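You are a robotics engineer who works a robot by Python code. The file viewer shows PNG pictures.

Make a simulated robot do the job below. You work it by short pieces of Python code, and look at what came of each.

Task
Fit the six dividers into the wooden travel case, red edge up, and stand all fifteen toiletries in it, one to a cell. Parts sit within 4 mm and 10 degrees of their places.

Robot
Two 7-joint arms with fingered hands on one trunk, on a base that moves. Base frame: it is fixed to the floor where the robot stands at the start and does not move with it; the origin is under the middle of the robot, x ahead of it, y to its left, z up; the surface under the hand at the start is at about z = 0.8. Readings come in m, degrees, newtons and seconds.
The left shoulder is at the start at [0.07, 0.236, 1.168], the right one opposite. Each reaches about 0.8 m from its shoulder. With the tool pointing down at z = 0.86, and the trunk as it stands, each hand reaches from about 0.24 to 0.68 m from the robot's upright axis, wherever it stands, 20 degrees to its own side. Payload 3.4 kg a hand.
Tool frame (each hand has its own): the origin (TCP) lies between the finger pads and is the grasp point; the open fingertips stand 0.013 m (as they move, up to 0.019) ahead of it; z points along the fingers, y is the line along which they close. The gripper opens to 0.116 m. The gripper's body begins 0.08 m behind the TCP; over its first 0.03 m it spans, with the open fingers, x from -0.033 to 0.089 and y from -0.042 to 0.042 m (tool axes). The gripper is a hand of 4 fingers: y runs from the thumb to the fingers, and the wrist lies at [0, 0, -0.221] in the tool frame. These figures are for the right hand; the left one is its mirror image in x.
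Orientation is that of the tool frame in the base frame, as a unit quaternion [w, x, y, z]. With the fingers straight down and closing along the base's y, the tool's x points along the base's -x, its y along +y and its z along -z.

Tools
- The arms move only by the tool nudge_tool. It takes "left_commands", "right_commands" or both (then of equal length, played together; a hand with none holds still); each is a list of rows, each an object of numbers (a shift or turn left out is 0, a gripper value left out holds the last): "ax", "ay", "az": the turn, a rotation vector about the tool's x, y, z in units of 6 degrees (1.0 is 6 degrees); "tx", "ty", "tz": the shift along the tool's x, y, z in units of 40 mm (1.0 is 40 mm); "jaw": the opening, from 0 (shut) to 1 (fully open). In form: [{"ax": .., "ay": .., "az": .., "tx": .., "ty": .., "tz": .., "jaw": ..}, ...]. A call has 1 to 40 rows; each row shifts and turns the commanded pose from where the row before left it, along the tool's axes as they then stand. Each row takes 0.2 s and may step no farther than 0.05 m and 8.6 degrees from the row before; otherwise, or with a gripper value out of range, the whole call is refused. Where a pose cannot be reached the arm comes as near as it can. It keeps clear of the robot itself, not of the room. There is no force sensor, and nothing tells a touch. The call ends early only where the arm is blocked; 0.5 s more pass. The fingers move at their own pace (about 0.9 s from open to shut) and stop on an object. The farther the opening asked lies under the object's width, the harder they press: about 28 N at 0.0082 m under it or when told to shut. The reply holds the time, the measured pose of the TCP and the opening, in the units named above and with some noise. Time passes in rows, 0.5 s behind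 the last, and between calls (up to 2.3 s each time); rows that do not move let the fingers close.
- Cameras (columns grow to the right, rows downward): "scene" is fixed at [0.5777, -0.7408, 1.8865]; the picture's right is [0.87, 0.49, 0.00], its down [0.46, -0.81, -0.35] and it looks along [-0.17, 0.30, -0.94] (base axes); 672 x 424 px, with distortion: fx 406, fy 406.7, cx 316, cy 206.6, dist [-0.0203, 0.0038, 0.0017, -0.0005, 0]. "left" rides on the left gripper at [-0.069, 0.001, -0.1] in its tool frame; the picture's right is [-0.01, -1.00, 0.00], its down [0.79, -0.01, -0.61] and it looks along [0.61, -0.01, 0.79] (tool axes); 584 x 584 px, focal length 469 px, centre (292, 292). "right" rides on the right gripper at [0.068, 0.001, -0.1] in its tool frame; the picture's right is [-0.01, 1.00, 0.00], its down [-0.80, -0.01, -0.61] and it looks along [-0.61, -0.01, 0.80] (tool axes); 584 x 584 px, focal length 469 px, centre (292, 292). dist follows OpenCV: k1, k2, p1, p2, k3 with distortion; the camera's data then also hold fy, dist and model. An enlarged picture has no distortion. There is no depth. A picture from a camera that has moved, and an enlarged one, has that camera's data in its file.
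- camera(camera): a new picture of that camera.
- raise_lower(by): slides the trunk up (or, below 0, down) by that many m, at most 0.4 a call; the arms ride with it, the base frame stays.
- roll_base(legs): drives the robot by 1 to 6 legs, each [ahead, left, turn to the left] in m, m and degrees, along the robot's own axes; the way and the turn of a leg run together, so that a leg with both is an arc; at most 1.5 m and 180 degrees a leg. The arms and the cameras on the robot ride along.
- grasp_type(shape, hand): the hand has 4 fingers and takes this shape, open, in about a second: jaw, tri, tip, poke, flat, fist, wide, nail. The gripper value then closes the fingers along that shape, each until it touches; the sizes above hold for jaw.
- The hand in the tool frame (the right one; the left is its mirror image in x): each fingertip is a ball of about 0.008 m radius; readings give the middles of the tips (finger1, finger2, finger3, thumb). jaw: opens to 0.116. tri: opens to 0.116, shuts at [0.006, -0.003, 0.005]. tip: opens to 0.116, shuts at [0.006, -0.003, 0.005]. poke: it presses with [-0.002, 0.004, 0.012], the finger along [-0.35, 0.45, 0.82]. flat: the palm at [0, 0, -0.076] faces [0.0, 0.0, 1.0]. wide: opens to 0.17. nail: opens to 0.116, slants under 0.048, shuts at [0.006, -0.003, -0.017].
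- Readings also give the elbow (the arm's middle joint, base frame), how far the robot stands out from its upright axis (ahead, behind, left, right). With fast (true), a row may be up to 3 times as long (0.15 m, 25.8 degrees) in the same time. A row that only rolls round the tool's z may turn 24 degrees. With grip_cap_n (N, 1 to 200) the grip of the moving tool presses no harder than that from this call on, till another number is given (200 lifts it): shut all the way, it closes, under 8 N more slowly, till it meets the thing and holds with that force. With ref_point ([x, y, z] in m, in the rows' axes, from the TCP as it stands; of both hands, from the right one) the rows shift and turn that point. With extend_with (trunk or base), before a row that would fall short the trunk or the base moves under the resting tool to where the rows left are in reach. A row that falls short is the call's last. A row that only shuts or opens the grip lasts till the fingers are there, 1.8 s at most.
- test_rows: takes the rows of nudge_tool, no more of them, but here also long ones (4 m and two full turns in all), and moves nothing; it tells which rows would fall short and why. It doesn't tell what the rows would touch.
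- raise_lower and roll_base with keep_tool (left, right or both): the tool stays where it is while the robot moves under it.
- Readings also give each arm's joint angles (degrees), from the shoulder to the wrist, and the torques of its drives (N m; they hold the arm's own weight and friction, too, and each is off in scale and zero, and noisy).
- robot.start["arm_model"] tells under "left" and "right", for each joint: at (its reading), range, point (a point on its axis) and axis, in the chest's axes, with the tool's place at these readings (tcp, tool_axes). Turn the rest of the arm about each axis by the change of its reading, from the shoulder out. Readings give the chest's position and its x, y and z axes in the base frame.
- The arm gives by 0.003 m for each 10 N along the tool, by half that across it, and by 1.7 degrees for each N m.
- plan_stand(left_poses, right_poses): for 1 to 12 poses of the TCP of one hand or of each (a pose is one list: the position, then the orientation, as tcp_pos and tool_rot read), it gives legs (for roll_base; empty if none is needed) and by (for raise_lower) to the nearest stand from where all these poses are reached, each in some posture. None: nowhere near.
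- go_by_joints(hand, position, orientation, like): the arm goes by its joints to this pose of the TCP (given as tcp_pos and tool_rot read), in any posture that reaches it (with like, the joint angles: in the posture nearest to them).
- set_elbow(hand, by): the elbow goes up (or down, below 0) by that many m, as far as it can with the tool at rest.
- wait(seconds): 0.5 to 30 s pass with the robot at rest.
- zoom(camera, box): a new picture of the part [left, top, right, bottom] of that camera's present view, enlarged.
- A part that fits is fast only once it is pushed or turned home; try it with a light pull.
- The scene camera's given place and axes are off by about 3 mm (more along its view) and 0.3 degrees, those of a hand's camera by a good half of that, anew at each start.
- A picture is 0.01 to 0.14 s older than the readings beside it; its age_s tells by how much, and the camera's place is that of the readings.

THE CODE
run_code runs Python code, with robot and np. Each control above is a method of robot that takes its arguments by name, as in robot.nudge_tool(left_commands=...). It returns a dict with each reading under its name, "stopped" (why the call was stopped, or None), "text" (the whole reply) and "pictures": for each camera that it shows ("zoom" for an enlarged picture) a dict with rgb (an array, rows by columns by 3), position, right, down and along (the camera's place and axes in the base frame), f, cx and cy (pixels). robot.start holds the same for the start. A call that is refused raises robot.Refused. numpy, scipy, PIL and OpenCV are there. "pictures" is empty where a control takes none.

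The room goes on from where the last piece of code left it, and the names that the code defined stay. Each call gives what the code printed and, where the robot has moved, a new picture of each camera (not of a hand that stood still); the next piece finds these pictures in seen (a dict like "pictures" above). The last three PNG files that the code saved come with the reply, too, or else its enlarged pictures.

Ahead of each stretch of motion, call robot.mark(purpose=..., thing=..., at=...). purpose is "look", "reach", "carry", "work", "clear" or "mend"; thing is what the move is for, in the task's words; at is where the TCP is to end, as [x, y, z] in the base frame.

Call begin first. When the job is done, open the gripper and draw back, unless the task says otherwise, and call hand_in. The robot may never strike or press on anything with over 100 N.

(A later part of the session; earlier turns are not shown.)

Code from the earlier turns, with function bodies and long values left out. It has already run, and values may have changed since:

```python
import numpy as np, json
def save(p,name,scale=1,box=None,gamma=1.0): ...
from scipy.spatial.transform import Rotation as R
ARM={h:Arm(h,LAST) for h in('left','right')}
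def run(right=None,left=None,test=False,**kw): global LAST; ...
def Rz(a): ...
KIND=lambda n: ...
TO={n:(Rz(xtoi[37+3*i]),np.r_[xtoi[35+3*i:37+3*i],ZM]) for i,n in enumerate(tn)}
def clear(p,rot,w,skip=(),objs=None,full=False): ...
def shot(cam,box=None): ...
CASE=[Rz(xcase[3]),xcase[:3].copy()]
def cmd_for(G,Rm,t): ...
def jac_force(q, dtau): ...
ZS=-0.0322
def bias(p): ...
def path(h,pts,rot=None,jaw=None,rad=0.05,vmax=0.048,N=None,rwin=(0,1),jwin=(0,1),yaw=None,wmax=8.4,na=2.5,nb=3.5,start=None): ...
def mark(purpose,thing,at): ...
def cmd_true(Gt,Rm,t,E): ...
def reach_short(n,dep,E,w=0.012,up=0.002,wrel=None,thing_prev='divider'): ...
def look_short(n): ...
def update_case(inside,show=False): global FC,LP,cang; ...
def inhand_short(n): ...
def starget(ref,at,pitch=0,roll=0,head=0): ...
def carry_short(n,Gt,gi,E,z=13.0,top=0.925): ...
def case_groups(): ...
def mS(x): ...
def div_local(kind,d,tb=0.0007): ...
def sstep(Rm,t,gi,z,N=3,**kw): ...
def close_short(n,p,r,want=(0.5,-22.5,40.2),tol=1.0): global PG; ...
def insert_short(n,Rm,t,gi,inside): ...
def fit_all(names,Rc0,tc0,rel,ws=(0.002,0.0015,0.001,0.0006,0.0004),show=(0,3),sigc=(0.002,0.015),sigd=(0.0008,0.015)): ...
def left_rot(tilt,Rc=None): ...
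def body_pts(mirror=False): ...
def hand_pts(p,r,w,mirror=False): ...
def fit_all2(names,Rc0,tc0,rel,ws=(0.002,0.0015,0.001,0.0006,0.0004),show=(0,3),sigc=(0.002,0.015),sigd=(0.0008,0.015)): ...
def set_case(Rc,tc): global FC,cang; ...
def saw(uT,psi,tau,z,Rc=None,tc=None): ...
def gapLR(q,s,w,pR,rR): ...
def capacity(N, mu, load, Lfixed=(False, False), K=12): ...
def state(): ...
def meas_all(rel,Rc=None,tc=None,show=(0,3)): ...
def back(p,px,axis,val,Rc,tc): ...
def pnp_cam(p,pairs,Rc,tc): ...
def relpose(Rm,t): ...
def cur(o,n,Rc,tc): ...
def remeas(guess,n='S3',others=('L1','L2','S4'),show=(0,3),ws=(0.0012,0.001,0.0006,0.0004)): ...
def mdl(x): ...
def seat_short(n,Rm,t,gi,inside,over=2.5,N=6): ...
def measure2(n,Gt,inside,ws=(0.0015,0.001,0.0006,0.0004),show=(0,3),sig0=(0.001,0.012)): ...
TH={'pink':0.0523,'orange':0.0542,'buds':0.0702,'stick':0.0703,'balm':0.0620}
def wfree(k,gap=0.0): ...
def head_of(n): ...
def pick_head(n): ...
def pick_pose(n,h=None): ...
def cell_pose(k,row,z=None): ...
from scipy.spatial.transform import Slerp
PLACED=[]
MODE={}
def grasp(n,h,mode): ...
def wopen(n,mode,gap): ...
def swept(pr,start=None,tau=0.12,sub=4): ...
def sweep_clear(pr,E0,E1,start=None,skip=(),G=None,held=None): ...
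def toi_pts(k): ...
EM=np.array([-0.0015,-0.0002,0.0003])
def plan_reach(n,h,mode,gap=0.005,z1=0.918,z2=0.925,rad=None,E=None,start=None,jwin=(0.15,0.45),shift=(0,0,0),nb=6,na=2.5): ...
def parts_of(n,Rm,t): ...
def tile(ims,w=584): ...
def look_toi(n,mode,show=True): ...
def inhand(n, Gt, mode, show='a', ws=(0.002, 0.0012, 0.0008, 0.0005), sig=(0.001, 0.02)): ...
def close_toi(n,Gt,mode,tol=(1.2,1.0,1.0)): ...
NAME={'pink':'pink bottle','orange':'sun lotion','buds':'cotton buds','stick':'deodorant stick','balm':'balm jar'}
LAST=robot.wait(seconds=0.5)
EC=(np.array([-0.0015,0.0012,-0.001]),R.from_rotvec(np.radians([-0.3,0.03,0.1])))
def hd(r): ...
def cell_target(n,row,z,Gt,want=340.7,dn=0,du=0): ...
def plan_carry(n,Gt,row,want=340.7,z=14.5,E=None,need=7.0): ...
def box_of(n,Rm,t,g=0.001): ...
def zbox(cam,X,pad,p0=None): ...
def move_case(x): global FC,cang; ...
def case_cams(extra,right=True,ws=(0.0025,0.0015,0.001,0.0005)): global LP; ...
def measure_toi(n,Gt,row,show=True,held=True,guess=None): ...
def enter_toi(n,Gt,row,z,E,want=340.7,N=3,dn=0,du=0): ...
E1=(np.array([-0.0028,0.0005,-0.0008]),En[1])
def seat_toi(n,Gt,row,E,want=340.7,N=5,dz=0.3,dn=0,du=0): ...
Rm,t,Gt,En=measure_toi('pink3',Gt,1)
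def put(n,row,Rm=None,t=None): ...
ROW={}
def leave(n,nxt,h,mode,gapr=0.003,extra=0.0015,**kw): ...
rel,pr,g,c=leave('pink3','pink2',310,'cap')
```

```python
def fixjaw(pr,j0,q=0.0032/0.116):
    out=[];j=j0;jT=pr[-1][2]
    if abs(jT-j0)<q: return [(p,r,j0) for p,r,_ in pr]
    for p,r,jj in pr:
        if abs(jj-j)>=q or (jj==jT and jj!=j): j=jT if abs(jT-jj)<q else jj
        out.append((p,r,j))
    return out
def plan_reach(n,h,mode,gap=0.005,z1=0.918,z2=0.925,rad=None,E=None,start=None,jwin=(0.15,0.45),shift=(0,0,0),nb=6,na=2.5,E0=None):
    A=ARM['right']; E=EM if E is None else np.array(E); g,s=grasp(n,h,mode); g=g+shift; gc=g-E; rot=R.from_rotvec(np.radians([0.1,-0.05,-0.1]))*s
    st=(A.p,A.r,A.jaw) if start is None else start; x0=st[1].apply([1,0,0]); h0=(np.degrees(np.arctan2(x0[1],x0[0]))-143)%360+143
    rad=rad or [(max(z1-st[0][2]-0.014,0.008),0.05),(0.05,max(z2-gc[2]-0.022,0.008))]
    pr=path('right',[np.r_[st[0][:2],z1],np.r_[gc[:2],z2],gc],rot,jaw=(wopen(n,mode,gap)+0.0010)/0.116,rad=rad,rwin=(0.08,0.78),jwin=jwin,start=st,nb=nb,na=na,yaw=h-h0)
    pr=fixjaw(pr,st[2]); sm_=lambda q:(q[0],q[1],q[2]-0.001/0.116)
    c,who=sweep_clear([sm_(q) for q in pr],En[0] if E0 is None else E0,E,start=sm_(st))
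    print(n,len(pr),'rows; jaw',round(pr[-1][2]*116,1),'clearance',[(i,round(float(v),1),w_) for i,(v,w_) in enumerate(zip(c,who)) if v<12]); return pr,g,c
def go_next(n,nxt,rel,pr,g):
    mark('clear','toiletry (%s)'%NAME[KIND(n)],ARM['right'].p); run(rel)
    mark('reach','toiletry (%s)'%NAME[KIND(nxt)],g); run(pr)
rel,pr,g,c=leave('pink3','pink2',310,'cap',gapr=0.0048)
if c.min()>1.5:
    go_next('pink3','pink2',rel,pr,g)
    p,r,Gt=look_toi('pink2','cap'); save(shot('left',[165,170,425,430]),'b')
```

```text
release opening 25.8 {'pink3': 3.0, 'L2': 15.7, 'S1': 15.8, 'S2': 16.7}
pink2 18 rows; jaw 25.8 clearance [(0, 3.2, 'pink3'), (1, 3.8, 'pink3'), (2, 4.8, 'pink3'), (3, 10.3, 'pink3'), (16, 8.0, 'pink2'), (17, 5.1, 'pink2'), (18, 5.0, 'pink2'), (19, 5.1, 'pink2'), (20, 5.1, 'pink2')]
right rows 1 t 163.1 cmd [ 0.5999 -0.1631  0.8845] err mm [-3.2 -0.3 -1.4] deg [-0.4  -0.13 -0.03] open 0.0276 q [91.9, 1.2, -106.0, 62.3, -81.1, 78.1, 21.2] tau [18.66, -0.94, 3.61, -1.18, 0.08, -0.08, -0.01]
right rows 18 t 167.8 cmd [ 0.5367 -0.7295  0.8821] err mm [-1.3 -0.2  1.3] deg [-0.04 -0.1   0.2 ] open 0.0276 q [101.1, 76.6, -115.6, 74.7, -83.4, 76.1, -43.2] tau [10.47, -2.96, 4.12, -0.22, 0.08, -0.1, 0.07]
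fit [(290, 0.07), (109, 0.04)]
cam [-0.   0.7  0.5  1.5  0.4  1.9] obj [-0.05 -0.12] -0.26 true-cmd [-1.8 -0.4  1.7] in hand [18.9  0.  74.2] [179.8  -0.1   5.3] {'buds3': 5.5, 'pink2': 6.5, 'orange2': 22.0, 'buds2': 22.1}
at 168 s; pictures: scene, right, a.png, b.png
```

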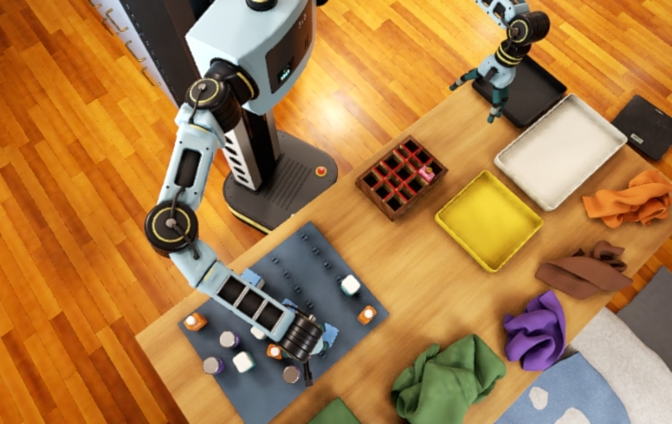

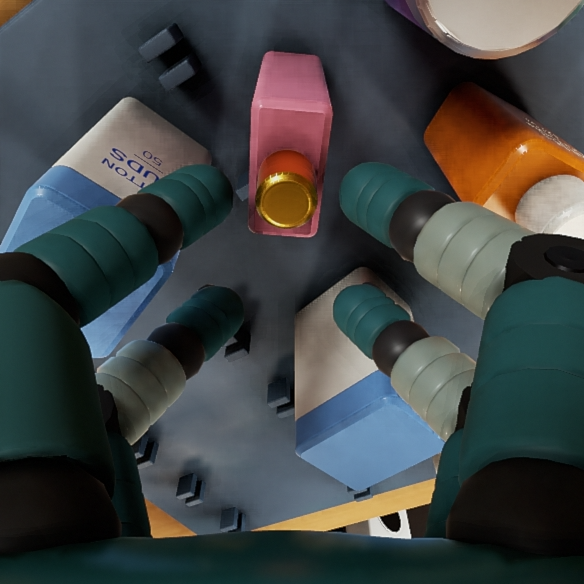

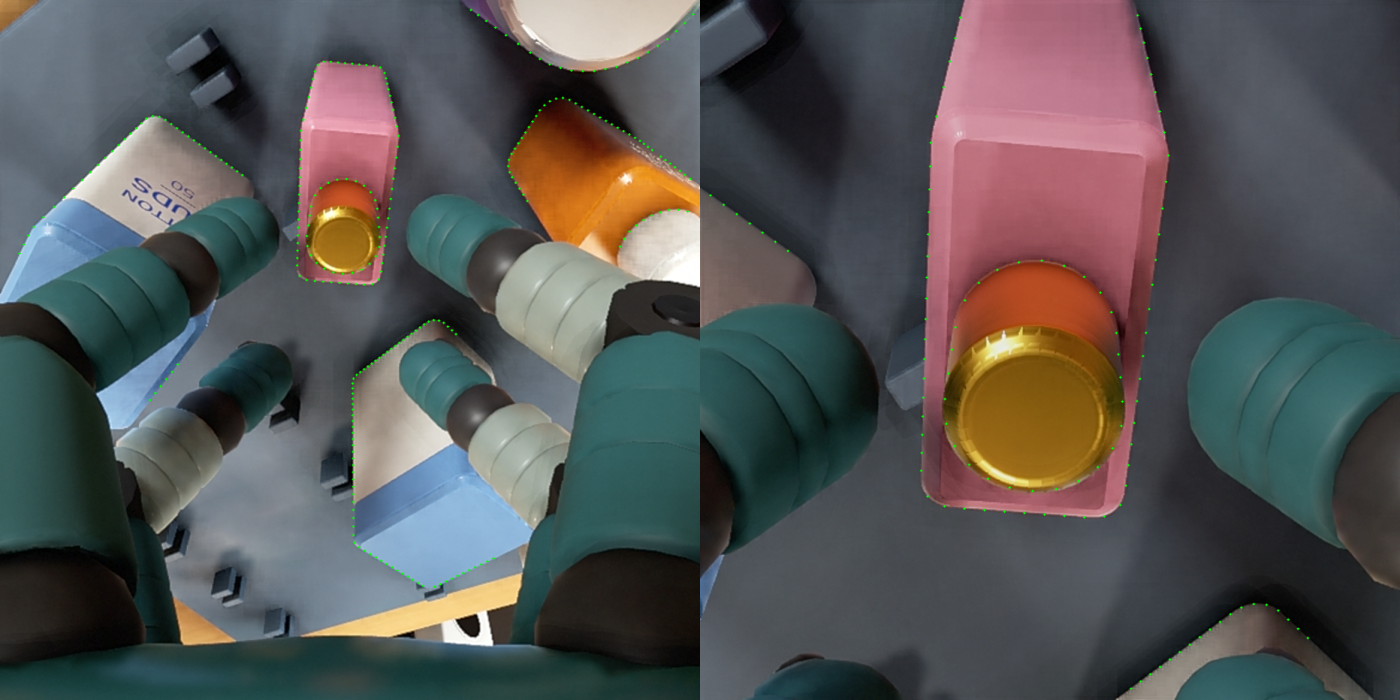

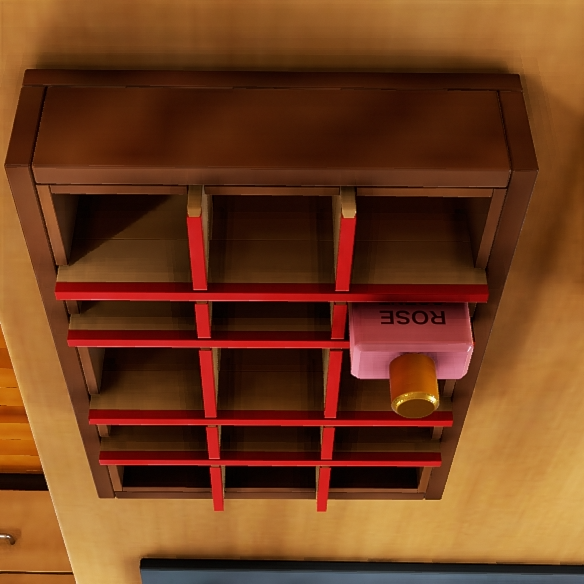

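```python
def close_toi(n,Gt,mode,tol=(1.2,1.0,1.0),cap=16,want=None):
    A=ARM['right']; k=KIND(n); MODE[n]=mode
    if want is None: want=np.array([19,0,{'pink':67.8,'orange':70.5}[k]+4.5]) if mode=='cap' else np.array([0,0,TH[k]*1000+5])
    e=Gt[1]*1000-want; e[np.abs(e)<tol]=0; d=A.r.apply(e)/1000
    mark('reach','toiletry (%s)'%NAME[k],A.p+d); wj=wopen(n,mode,0.0025)/0.116
    if A.jaw-wj<0.0032/0.116: wj=A.jaw
    run(([(A.p+d,A.r,wj)] if np.any(e) else [])+[(A.p+d,A.r,0.0)]*2,grip_cap_n=cap)
    t=Gt[1]-e/1000; t[1]=0
    if mode!='cap': t[0]=0
    print(LAST['right_fingertips']); return inhand(n,(Gt[0],t),mode)
n='pink2'; Gt=close_toi(n,Gt,'cap')
pr,pT,ok=plan_carry(n,Gt,0,want=340.7,E=(np.array([-0.0028,0.0008,-0.0008]),EC[1]))
print(clear(cmd_for(Gt,*cell_target(n,0,ZS*1000,Gt))[0],cmd_for(Gt,*cell_target(n,0,ZS*1000,Gt))[1],0.027,full=True))
```

```text
right rows 3 t 169.6 cmd [ 0.5367 -0.7295  0.8802] err mm [-1.  -1.4  1.2] deg [-0.04 -0.1   0.3 ] open 0.0061 q [100.9, 76.4, -115.6, 74.5, -83.3, 75.9, -43.3] tau [11.36, -1.95, 4.31, -0.72, 0.0, -0.14, 0.05]
[[0.0191, 0.0135, 0.0056], [-0.0188, 0.004, 0.0039], [-0.0196, -0.0069, 0.0041], [0.0193, -0.0117, 0.0039]]
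fit [(78, 0.05), (63, 0.03)]
 in hand [18.8 -1.2 72.5] [-178.3   -0.     7.6] sd [0.2 0.1 0.4 3.5 3.8 7.6]
pink2 19 rows, heading 310 -> 348 top 0.908 0.908 ok True [(0, 8.0, 'buds3'), (1, 8.3, 'buds3'), (4, 9.3, '*buds3'), (17, 9.9, '*pink3'), (18, 7.5, '*pink3'), (19, 4.2, '*L1'), (20, 4.2, '*L1'), (21, 4.2, '*L1')]
{'S1': 16.6, 'S2': 18.2, 'L1': 19.5, 'pink3': 20.2}
at 170 s; pictures: scene, right, a.png
```

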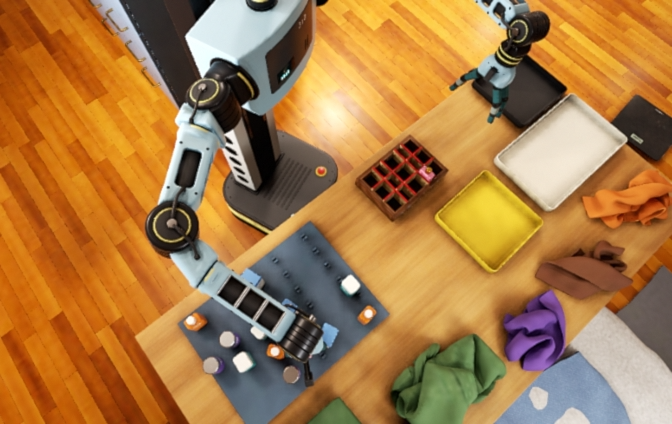

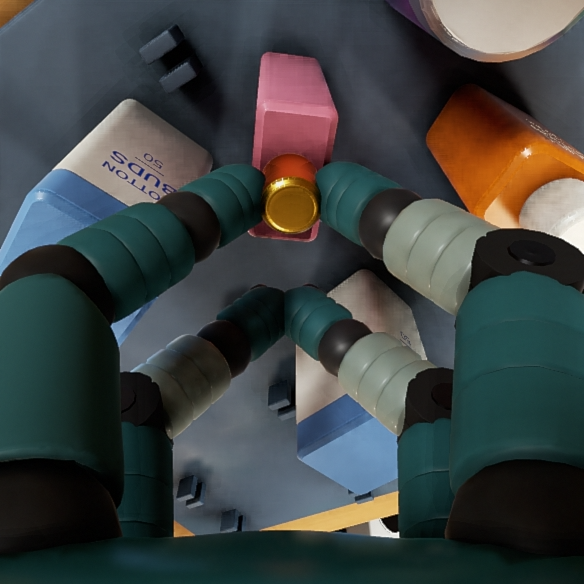

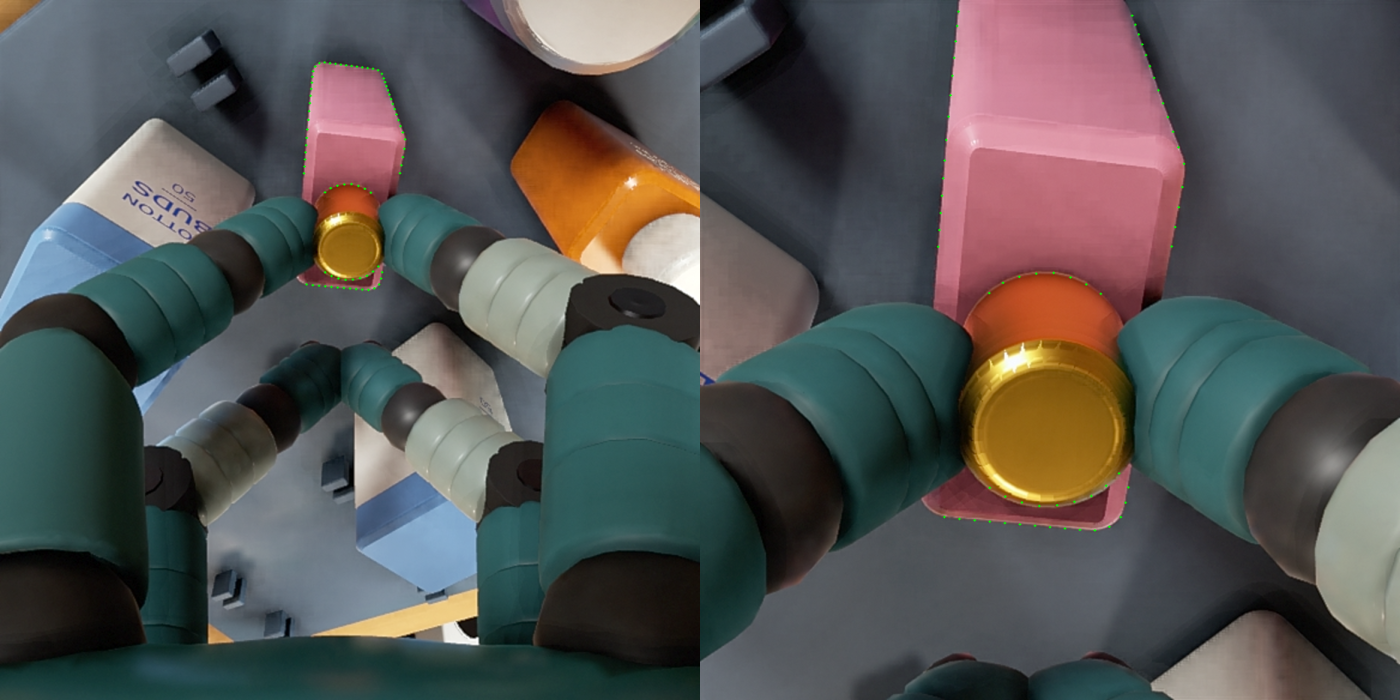

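```python
def carry(n,Gt,row,pr,pT):
    mark('carry','toiletry (%s)'%NAME[KIND(n)],pT-[0,0,0.0145-ZS]); run(pr)
    return measure_toi(n,Gt,row)
Rm,t,Gt,En=carry(n,Gt,0,pr,pT)
```

```text
right rows 19 t 174.6 cmd [ 0.5508 -0.1592  0.932 ] err mm [-2.1  0.7 -1.8] deg [-0.23  0.01 -0.01] open 0.0057 q [99.7, 6.2, -104.9, 79.0, -77.9, 79.9, -7.7] tau [18.26, -0.12, 4.36, -1.12, 0.08, -0.1, 0.05]
fit [(78, 0.07), (62, 0.04)]
 in hand [19.1 -1.1 72.2] [-178.4   -0.1    8.4] sd [0.2 0.1 0.4 3.6 3.8 8.3]
fit [(370, 0.09), (496, 0.09), (788, 0.16), (808, 0.12)]
 case [-0.   -0.02] -0.0 right cam [ 0.4  0.5  0.4 -2.8  0.4  1.2] left [-0.1  0.   0.1 -0.3  0.1  0.1]
fit [(78, 0.07), (62, 0.04), (113, 0.04), (87, 0.12)]
  pink2 bottom off cell [ 0.8 -0.4 15.1] lean n,u [0.2 0.1] yaw -1.1 | change [-0.1 -0.  -0.2] [-0.1  0.2 -0. ] true-cmd [-2.5  0.2 -0.5] in hand [19.  -1.  72.3] [-178.6   -0.3    8.5]
at 175 s; pictures: scene, right, a.png
```

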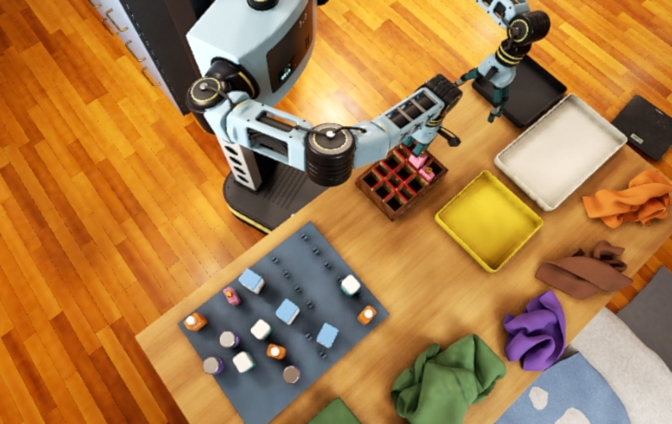

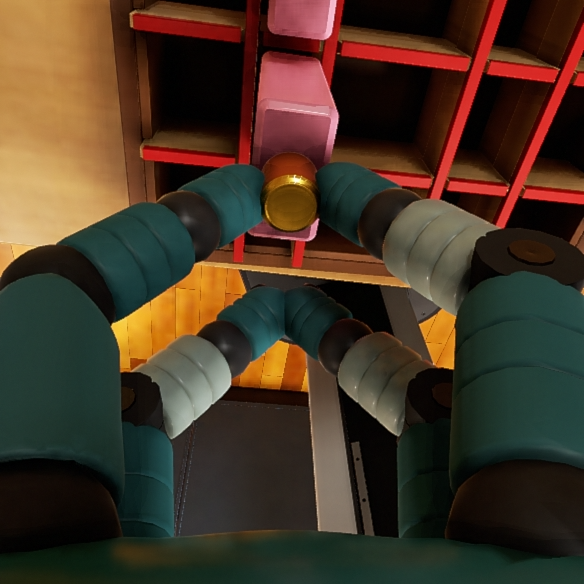

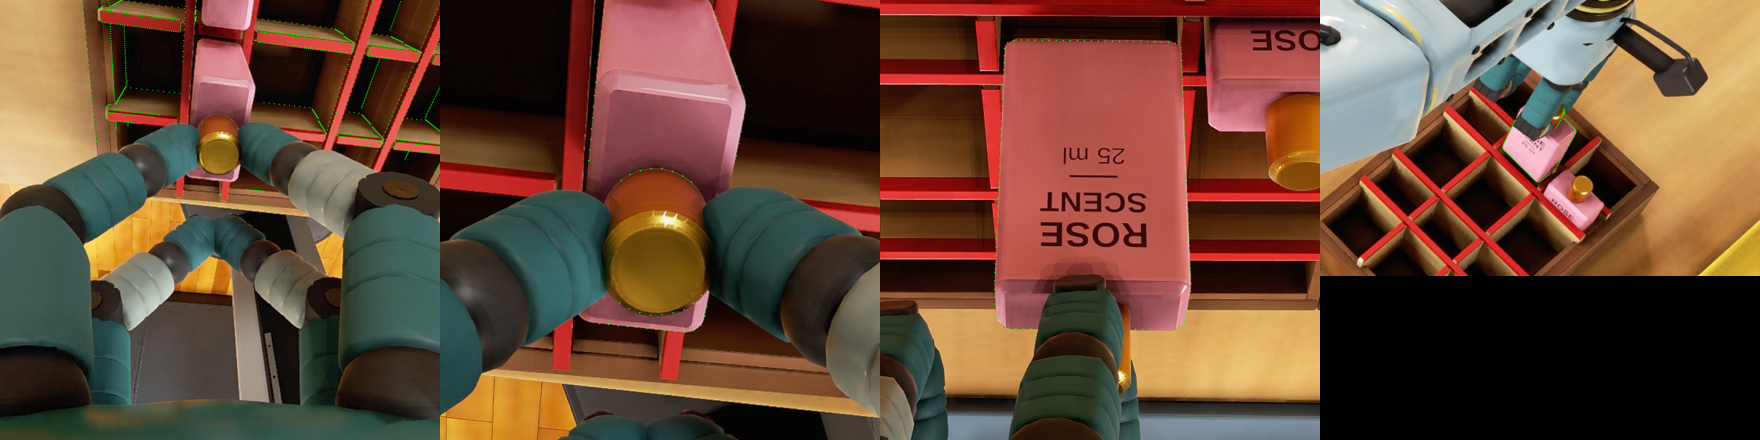

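```python
def sink_toi(n,Gt,row,E,want=340.7,N=6,dz=0.3,dn=0,du=0,dE=(0,0,0)):
    A=ARM['right']; pT,rT=cmd_true(Gt,*cell_target(n,row,ZS*1000+dz,Gt,want,dn,du),E); tau0=np.array(LAST['right_joint torques'])
    mark('carry','toiletry (%s)'%NAME[KIND(n)],pT); p0,r0=A.p.copy(),A.r; sl=Slerp([0,1],R.concatenate([r0,rT]))
    fz={6:[0.06,0.2,0.45,0.72,0.92,1.0],7:[0.04,0.14,0.31,0.55,0.78,0.94,1.0]}[N]; fl=[0.8,1]+[1]*5
    pr=[(np.r_[p0[:2]+(pT-p0)[:2]*fl[i],p0[2]+(pT[2]-p0[2])*fz[i]]-np.array(dE)*max(0,fz[i]-0.2)/0.8,sl(fl[i]),A.jaw) for i in range(N)]
    run(pr); F=jac_force(LAST['right_joint angles'],np.array(LAST['right_joint torques'])-tau0); print(' force',np.round(F,1)); return F
F=sink_toi(n,Gt,0,(np.array([-0.0025,0.0002,-0.0008]),En[1]))
Rm,t,Gt,En=measure_toi(n,Gt,0)
put(n,0,Rm,t); rel,pr,g,c=leave(n,'pink1',328,'cap',gapr=0.0045,extra=0.001)
```

```text
right rows 6 t 176.3 cmd [ 0.5498 -0.159   0.8854] err mm [-1.6  1.2 -0.4] deg [-0.17  0.01 -0.05] open 0.0057 q [95.2, 5.1, -107.8, 77.8, -81.4, 75.6, -8.3] tau [18.22, 0.05, 4.19, -0.79, 0.0, -0.13, 0.04]
 force [-0.1 -0.   0.5]
fit [(69, 0.07), (65, 0.05)]
 in hand [17.8 -1.5 72.8] [-178.2   -1.5    8.9] sd [0.3 0.1 0.5 2.7 5.7 6.5]
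fit [(247, 0.08), (545, 0.09), (726, 0.17), (767, 0.12)]
 case [-0.  0.] -0.01 right cam [ 1.4  1.9 -0.1 -1.6  2.5  0.8] left [-0.1 -0.1 -0.1  0.1  0.2  0.1]
fit [(61, 0.05), (61, 0.04), (41, 0.05), (28, 0.07)]
  pink2 bottom off cell [ -0.1   1.  -30.8] lean n,u [ 0.7 -0.2] yaw -0.5 | change [0.3 0.2 0.7] [-0.1 -0.5  0.1] true-cmd [-1.7  0.8  0.2] in hand [18.6 -1.4 72.3] [-178.3   -0.9    8.8]
release opening 24.7 {'pink2': 3.8, 'S1': 17.7, 'S2': 18.8, 'pink3': 19.7}
pink1 18 rows; jaw 24.7 clearance [(0, 4.0, 'pink2'), (1, 4.0, 'pink2'), (2, 4.0, 'pink2'), (3, 10.6, 'pink2'), (16, 8.3, 'pink1'), (17, 4.6, 'pink1'), (18, 4.2, 'pink1'), (19, 4.6, 'pink1'), (20, 4.6, 'pink1')]
at 176 s; pictures: scene, right, a.png
```

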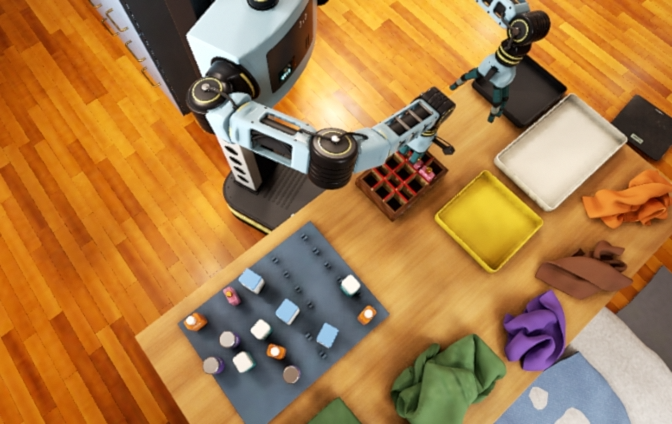

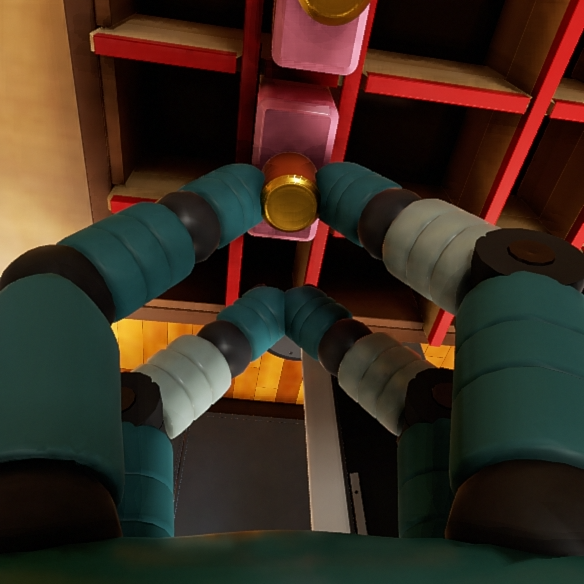

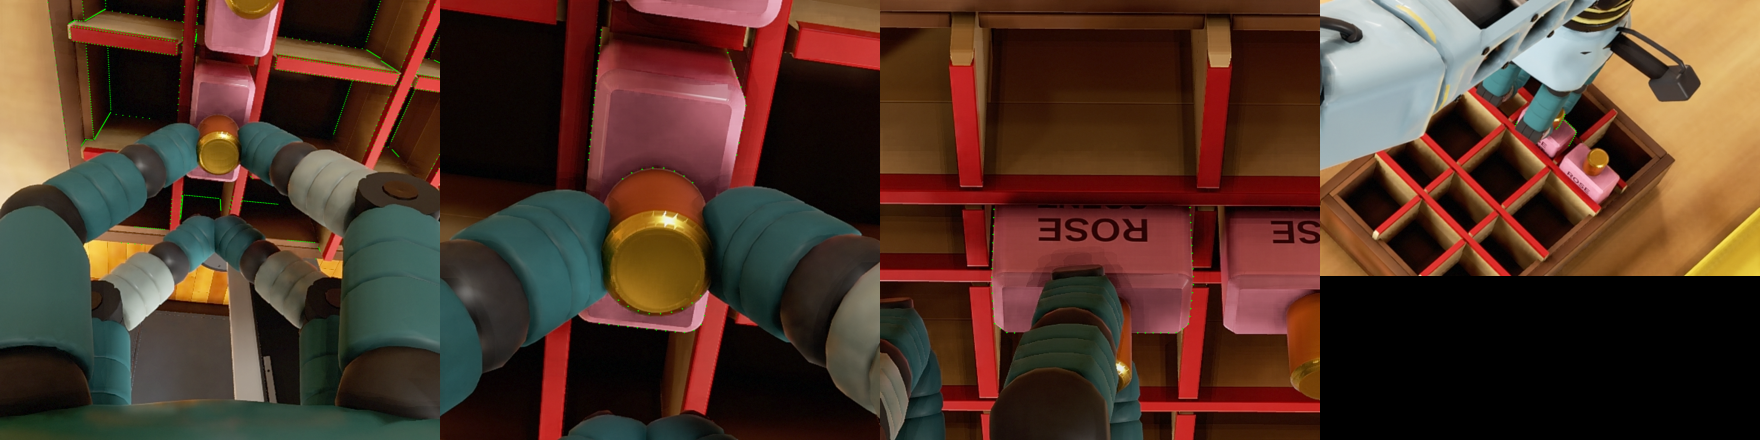

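```python
go_next('pink2','pink1',rel,pr,g); n='pink1'
p,r,Gt=look_toi(n,'cap'); save(shot('left',[165,170,425,430]),'b')
```

```text
right rows 1 t 177.3 cmd [ 0.5498 -0.159   0.8854] err mm [-1.5  1.   0. ] deg [-0.18 -0.11 -0.05] open 0.0262 q [95.3, 5.1, -107.8, 77.8, -81.4, 75.6, -8.2] tau [17.55, -0.51, 4.22, -1.27, 0.1, -0.11, 0.01]
right rows 18 t 182.1 cmd [ 0.3049 -0.7162  0.8821] err mm [-0.2 -0.5  1.1] deg [-0.31 -0.25  0.16] open 0.0262 q [110.3, 130.8, -111.4, 121.2, -104.3, 91.6, -65.1] tau [-2.13, -3.8, 4.01, 1.49, 0.18, -0.12, 0.06]
fit [(156, 0.04), (89, 0.03)]
cam [ 1.   1.6 -0.1 -0.1  0.3  0.6] obj [-0.03 -0.06] 0.0 true-cmd [-0.9 -0.5  2.2] in hand [17.9  0.1 74.8] [-180.    -0.4   -3.5] {'pink1': 5.6, 'buds1': 8.1, 'orange1': 54.5, 'balm1': 68.8}
at 182 s; pictures: scene, right, a.png, b.png
```

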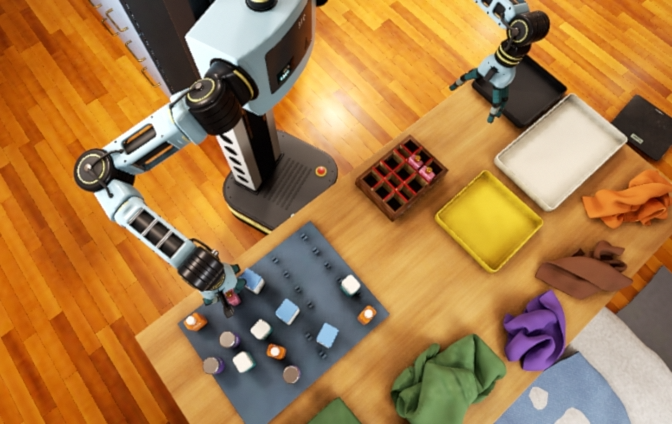

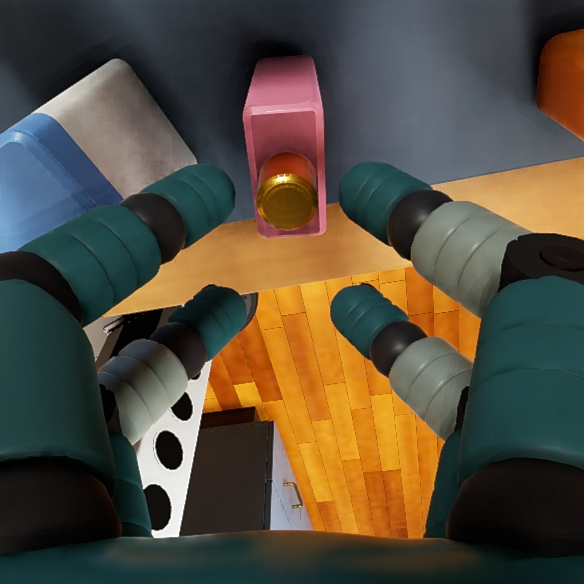

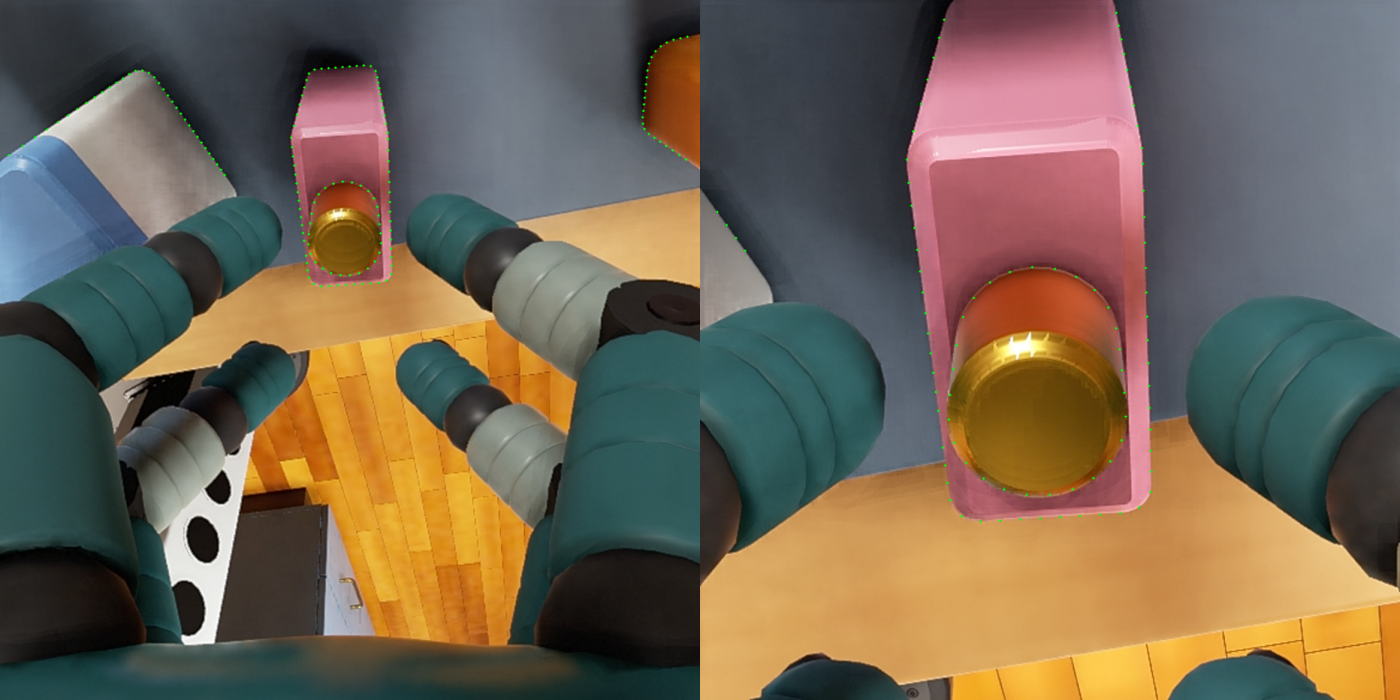

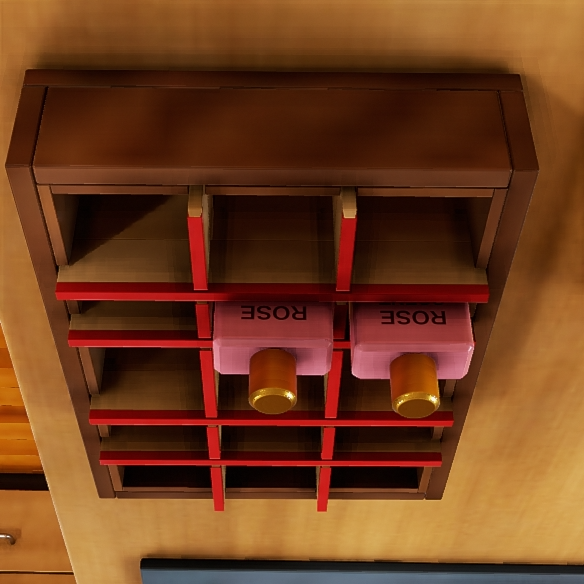

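```python
EM=np.array([-0.0013,-0.0004,0.0018])
Gt=close_toi(n,Gt,'cap',tol=(0.9,1.0,1.0))
EC=(np.array([-0.0022,0.0004,-0.0006]),EC[1])
pr,pT,ok=plan_carry(n,Gt,-1)
```

```text
right rows 3 t 183.5 cmd [ 0.3039 -0.7156  0.8796] err mm [-0.2 -0.7  1. ] deg [-0.31 -0.25  0.05] open 0.0077 q [110.1, 131.1, -111.8, 121.5, -104.5, 91.1, -65.0] tau [-2.07, -3.71, 4.09, 1.49, 0.09, -0.19, 0.02]
[[0.0185, 0.0135, 0.004], [-0.0198, 0.0057, 0.005], [-0.0186, -0.0079, 0.005], [0.0186, -0.0139, 0.0039]]
fit [(82, 0.09), (66, 0.03)]
 in hand [19.9  0.3 72.2] [-180.    -0.3   -3.3] sd [0.2 0.1 0.4 3.9 3.7 9.4]
pink1 20 rows, heading 328 -> 337 top 0.908 0.908 ok True [(0, 9.2, 'buds1'), (1, 9.4, 'buds1'), (18, 9.4, '*pink2'), (19, 7.1, '*pink2'), (20, 4.3, '*L1'), (21, 4.3, '*L1'), (22, 4.3, '*L1')]
at 184 s; pictures: scene, right, a.png
```

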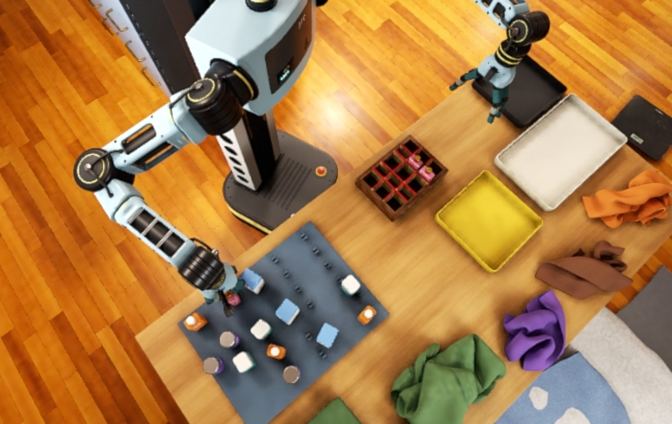

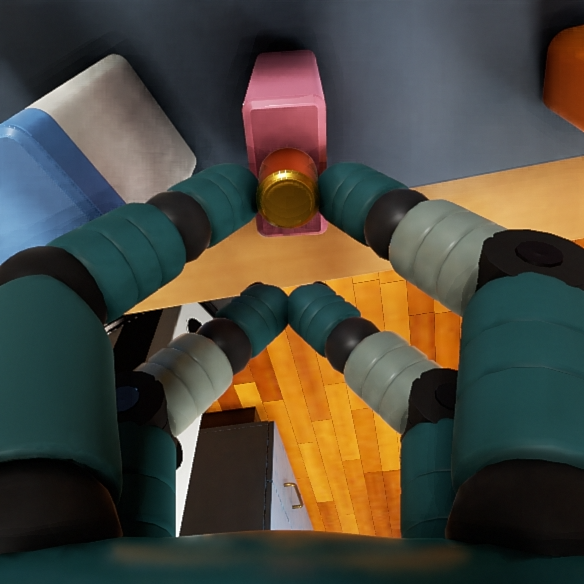

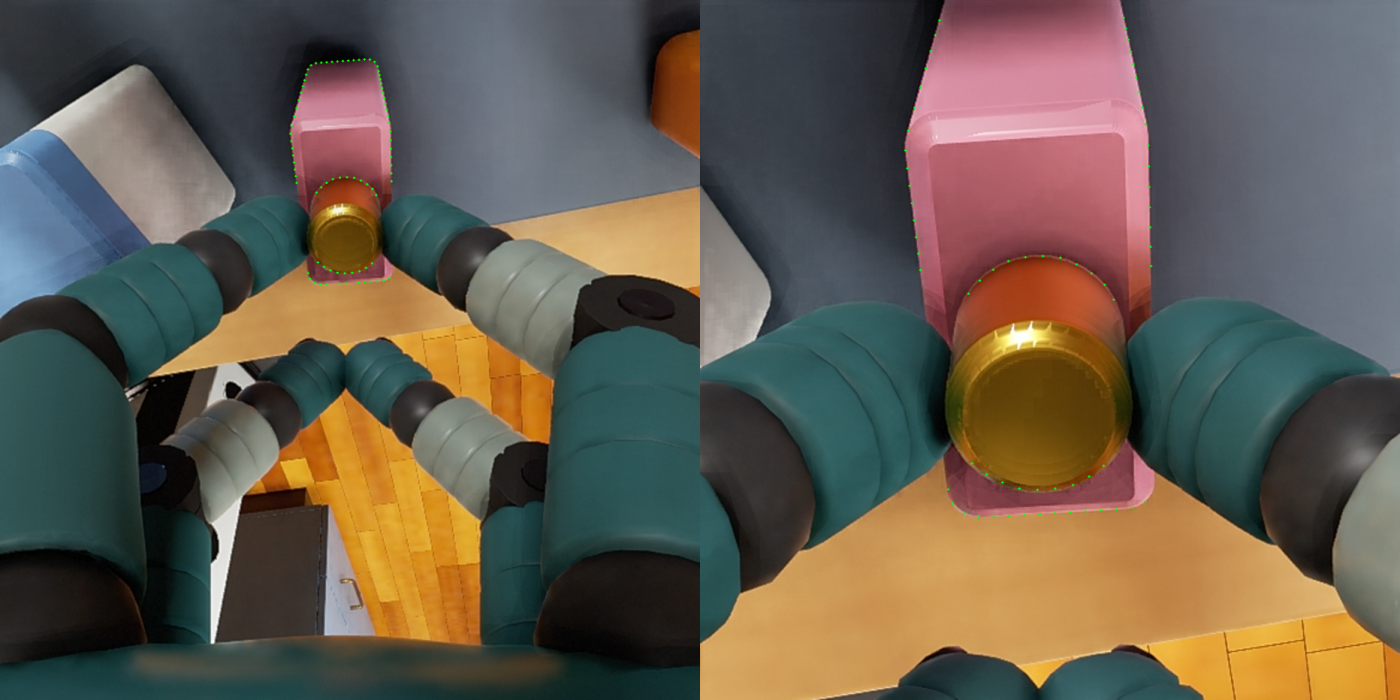

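```python
Rm,t,Gt,En=carry(n,Gt,-1,pr,pT)
```

```text
right rows 20 t 188.2 cmd [ 0.5071 -0.1406  0.9314] err mm [-2.1 -0.2 -1.5] deg [-0.23  0.01  0.12] open 0.0082 q [90.5, 8.3, -93.4, 88.8, -89.9, 86.7, 13.2] tau [16.36, -0.67, 4.91, 0.05, 0.07, -0.09, 0.04]
fit [(75, 0.06), (57, 0.03)]
 in hand [20.6 -0.9 71.4] [-178.9   -0.9   -1.8] sd [ 0.2  0.1  0.4  4.5  3.8 11.7]
fit [(262, 0.1), (653, 0.1), (849, 0.16), (802, 0.12)]
 case [-0.01 -0.  ] 0.0 right cam [-0.1  0.5 -1.  -0.1  1.6  0.2] left [-0.  -0.  -0.  -0.2 -0.  -0.2]
fit [(74, 0.06), (56, 0.02), (126, 0.06), (94, 0.1)]
  pink1 bottom off cell [ 1.   1.  15.4] lean n,u [ 0.9 -1. ] yaw -2.0 | change [0.  0.2 0. ] [-0.   0.2 -0.5] true-cmd [-1.9  0.2 -0.7] in hand [20.6 -1.  71.2] [-178.9   -1.1   -1.3]
at 188 s; pictures: scene, right, a.png
```

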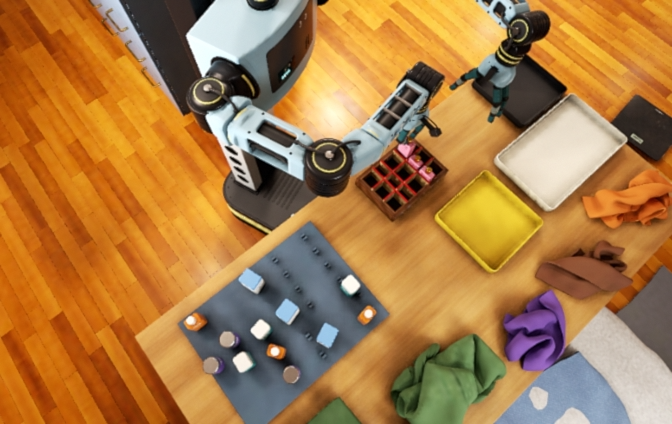

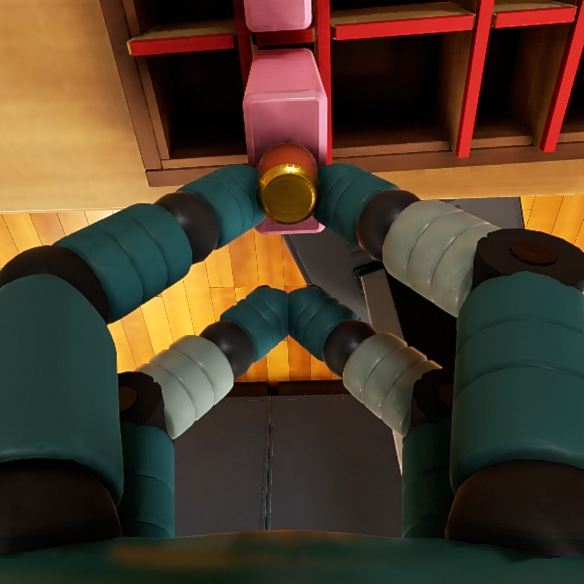

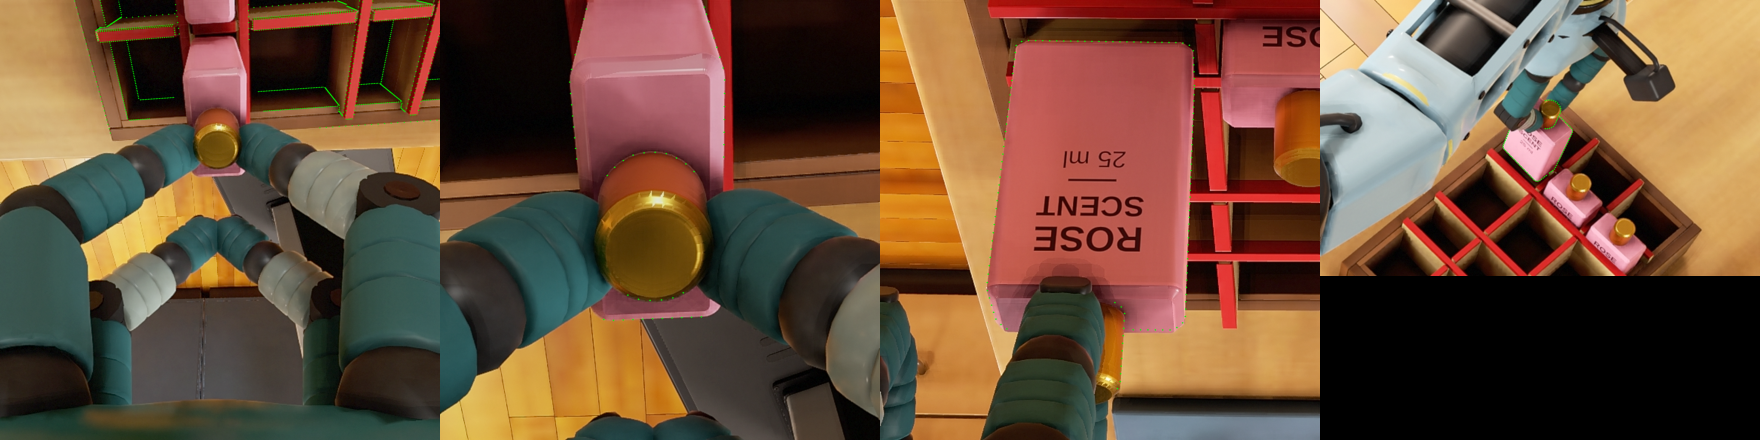

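```python
F=sink_toi(n,Gt,-1,(np.array([-0.0018,0.0003,-0.0004]),En[1]),dz=0.0,N=7)
Rm,t,Gt,En=measure_toi(n,Gt,-1)
put(n,-1,Rm,t)
for m in TO:
    if m not in PLACED: print(m,np.round(TO[m][1],4),round(head_of(m),1))
```

```text
right rows 7 t 190.9 cmd [ 0.5048 -0.1405  0.8832] err mm [-2.2 -2.3 -2.3] deg [-0.54 -0.11 -0.01] open 0.0086 q [88.7, 6.8, -99.1, 88.0, -92.4, 81.9, 12.5] tau [15.35, -0.7, 4.2, -0.38, 0.18, 0.06, -0.01]
 force [0.2 0.6 2. ]
fit [(68, 0.07), (54, 0.02)]
 in hand [20.  -1.7 70.9] [-178.2   -1.9   -1.2] sd [ 0.2  0.1  0.4  6.5  4.1 13. ]
fit [(219, 0.07), (671, 0.1), (819, 0.16), (800, 0.12)]
 case [0.01 0.  ] 0.0 right cam [ 0.5  0.4 -0.3 -0.2  2.   0.3] left [-0.1  0.1 -0.   0.  -0.1  0.2]
fit [(55, 0.04), (55, 0.05), (52, 0.03), (39, 0.12)]
  pink1 bottom off cell [ -0.8  -0.6 -32.1] lean n,u [ 0.1 -0.7] yaw -0.2 | change [0.1 0.1 0.4] [ 0.1 -0.4  0.1] true-cmd [-3.2 -0.6 -1. ] in hand [20.5 -1.8 70.6] [-178.1   -1.5   -1.3]
buds1 [ 0.3448 -0.6695  0.8096] 87.1
buds2 [ 0.4634 -0.6899  0.8096] -6.0
buds3 [ 0.5766 -0.6905  0.8096] 1.1
stick1 [ 0.4306 -0.7582  0.8096] 79.0
stick2 [ 0.4333 -0.8408  0.8096] -25.1
stick3 [ 0.5686 -0.557   0.8096] -20.6
orange1 [ 0.2757 -0.8238  0.8096] 69.0
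orange2 [ 0.4874 -0.7835  0.8096] 13.8
orange3 [ 0.6384 -0.599   0.8096] 76.0
balm1 [ 0.3737 -0.8167  0.8096] -19.3
balm2 [ 0.3731 -0.8846  0.8096] -21.0
balm3 [ 0.5454 -0.8089  0.8096] -21.1
at 191 s; pictures: scene, right, a.png
```

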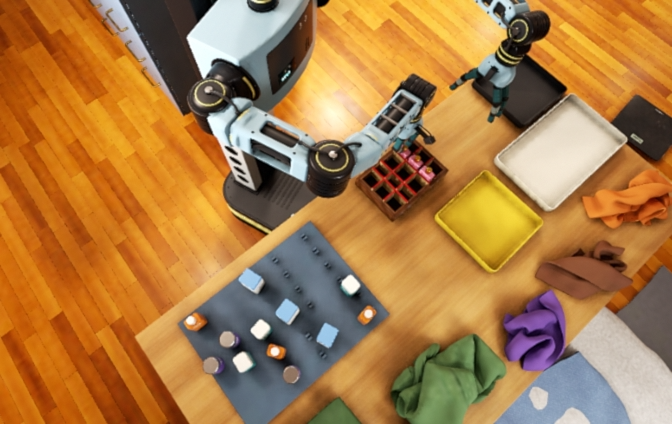

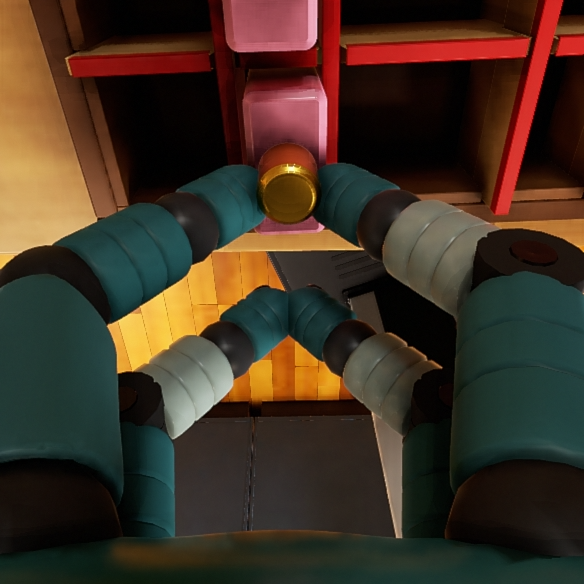

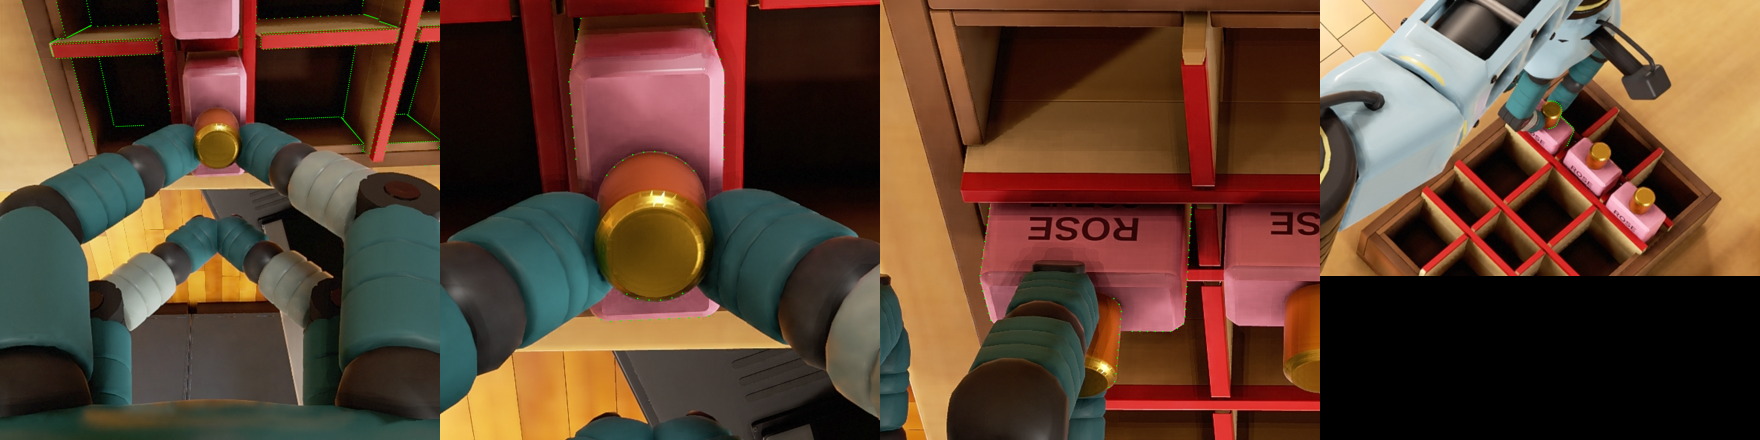

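```python
for m in ['balm1','balm2','balm3']:
    out=[]
    for h in range(250,380,10):
        g_,s_=grasp(m,h,'body'); c_,w_=clear(g_,s_,wopen(m,'body',0.005),skip=(m,)); out.append((h,round(c_*1000,1),w_))
    print(m,out)
print(wopen('balm1','body',0.005),wopen('balm1','body',0.0),wopen('balm1','body',0.003))
for m in ['orange1','orange2','orange3']:
    out=[]
    for h in range(160,400,15):
        g_,s_=grasp(m,h,'cap'); c_,w_=clear(g_,s_,wopen(m,'cap',0.005),skip=(m,'balm1','balm2','balm3')); out.append((h,round(c_*1000,1)))
    print(m,round(head_of(m)),out)
```

```text
balm1 [(250, 4.2, 'stick2'), (260, -0.1, 'stick2'), (270, -1.6, 'stick2'), (280, -1.6, 'stick2'), (290, -0.6, 'stick2'), (300, 1.9, 'stick2'), (310, 6.6, 'stick2'), (320, 6.4, 'balm2'), (330, 5.9, 'balm2'), (340, 7.4, 'balm2'), (350, 10.3, 'balm2'), (360, 10.0, 'stick2'), (370, 4.2, 'stick2')]
balm2 [(250, 17.8, 'balm1'), (260, 13.0, 'stick2'), (270, 8.9, 'stick2'), (280, 6.8, 'stick2'), (290, 7.4, 'stick2'), (300, 10.8, 'stick2'), (310, 8.6, 'balm1'), (320, 6.4, 'balm1'), (330, 5.9, 'balm1'), (340, 6.7, 'stick2'), (350, 7.7, 'stick2'), (360, 11.2, 'stick2'), (370, 9.9, 'balm1')]
balm3 [(250, 11.4, 'orange2'), (260, 6.8, 'orange2'), (270, 3.7, 'orange2'), (280, 3.0, 'orange2'), (290, 4.3, 'orange2'), (300, 7.8, 'orange2'), (310, 12.5, 'orange2'), (320, 17.8, 'orange2'), (330, 23.4, 'orange2'), (340, 21.9, 'orange2'), (350, 16.4, 'orange2'), (360, 11.2, 'orange2'), (370, 6.7, 'orange2')]
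0.03549757275833493 0.022366652186501752 0.030432747064975597
orange1 69 [(160, 86.3), (175, 91.0), (190, 84.2), (205, 79.4), (220, 76.7), (235, 79.7), (250, 85.8), (265, 89.0), (280, 87.8), (295, 83.9), (310, 85.6), (325, 92.3), (340, 97.3), (355, 99.1), (370, 104.5), (385, 112.3)]
orange2 14 [(160, 24.1), (175, 29.0), (190, 26.2), (205, 19.6), (220, 14.4), (235, 10.9), (250, 9.1), (265, 7.3), (280, -1.4), (295, -6.4), (310, -9.0), (325, -4.5), (340, 2.9), (355, -4.3), (370, -8.3), (385, -8.2)]
orange3 76 [(160, 44.0), (175, 44.7), (190, 37.4), (205, 31.4), (220, 26.8), (235, 24.0), (250, 23.5), (265, 15.2), (280, 9.8), (295, 7.2), (310, 8.8), (325, 16.4), (340, 14.3), (355, 9.1), (370, 6.8), (385, 10.0)]
at 191 s; pictures: none, as the robot has not moved
```

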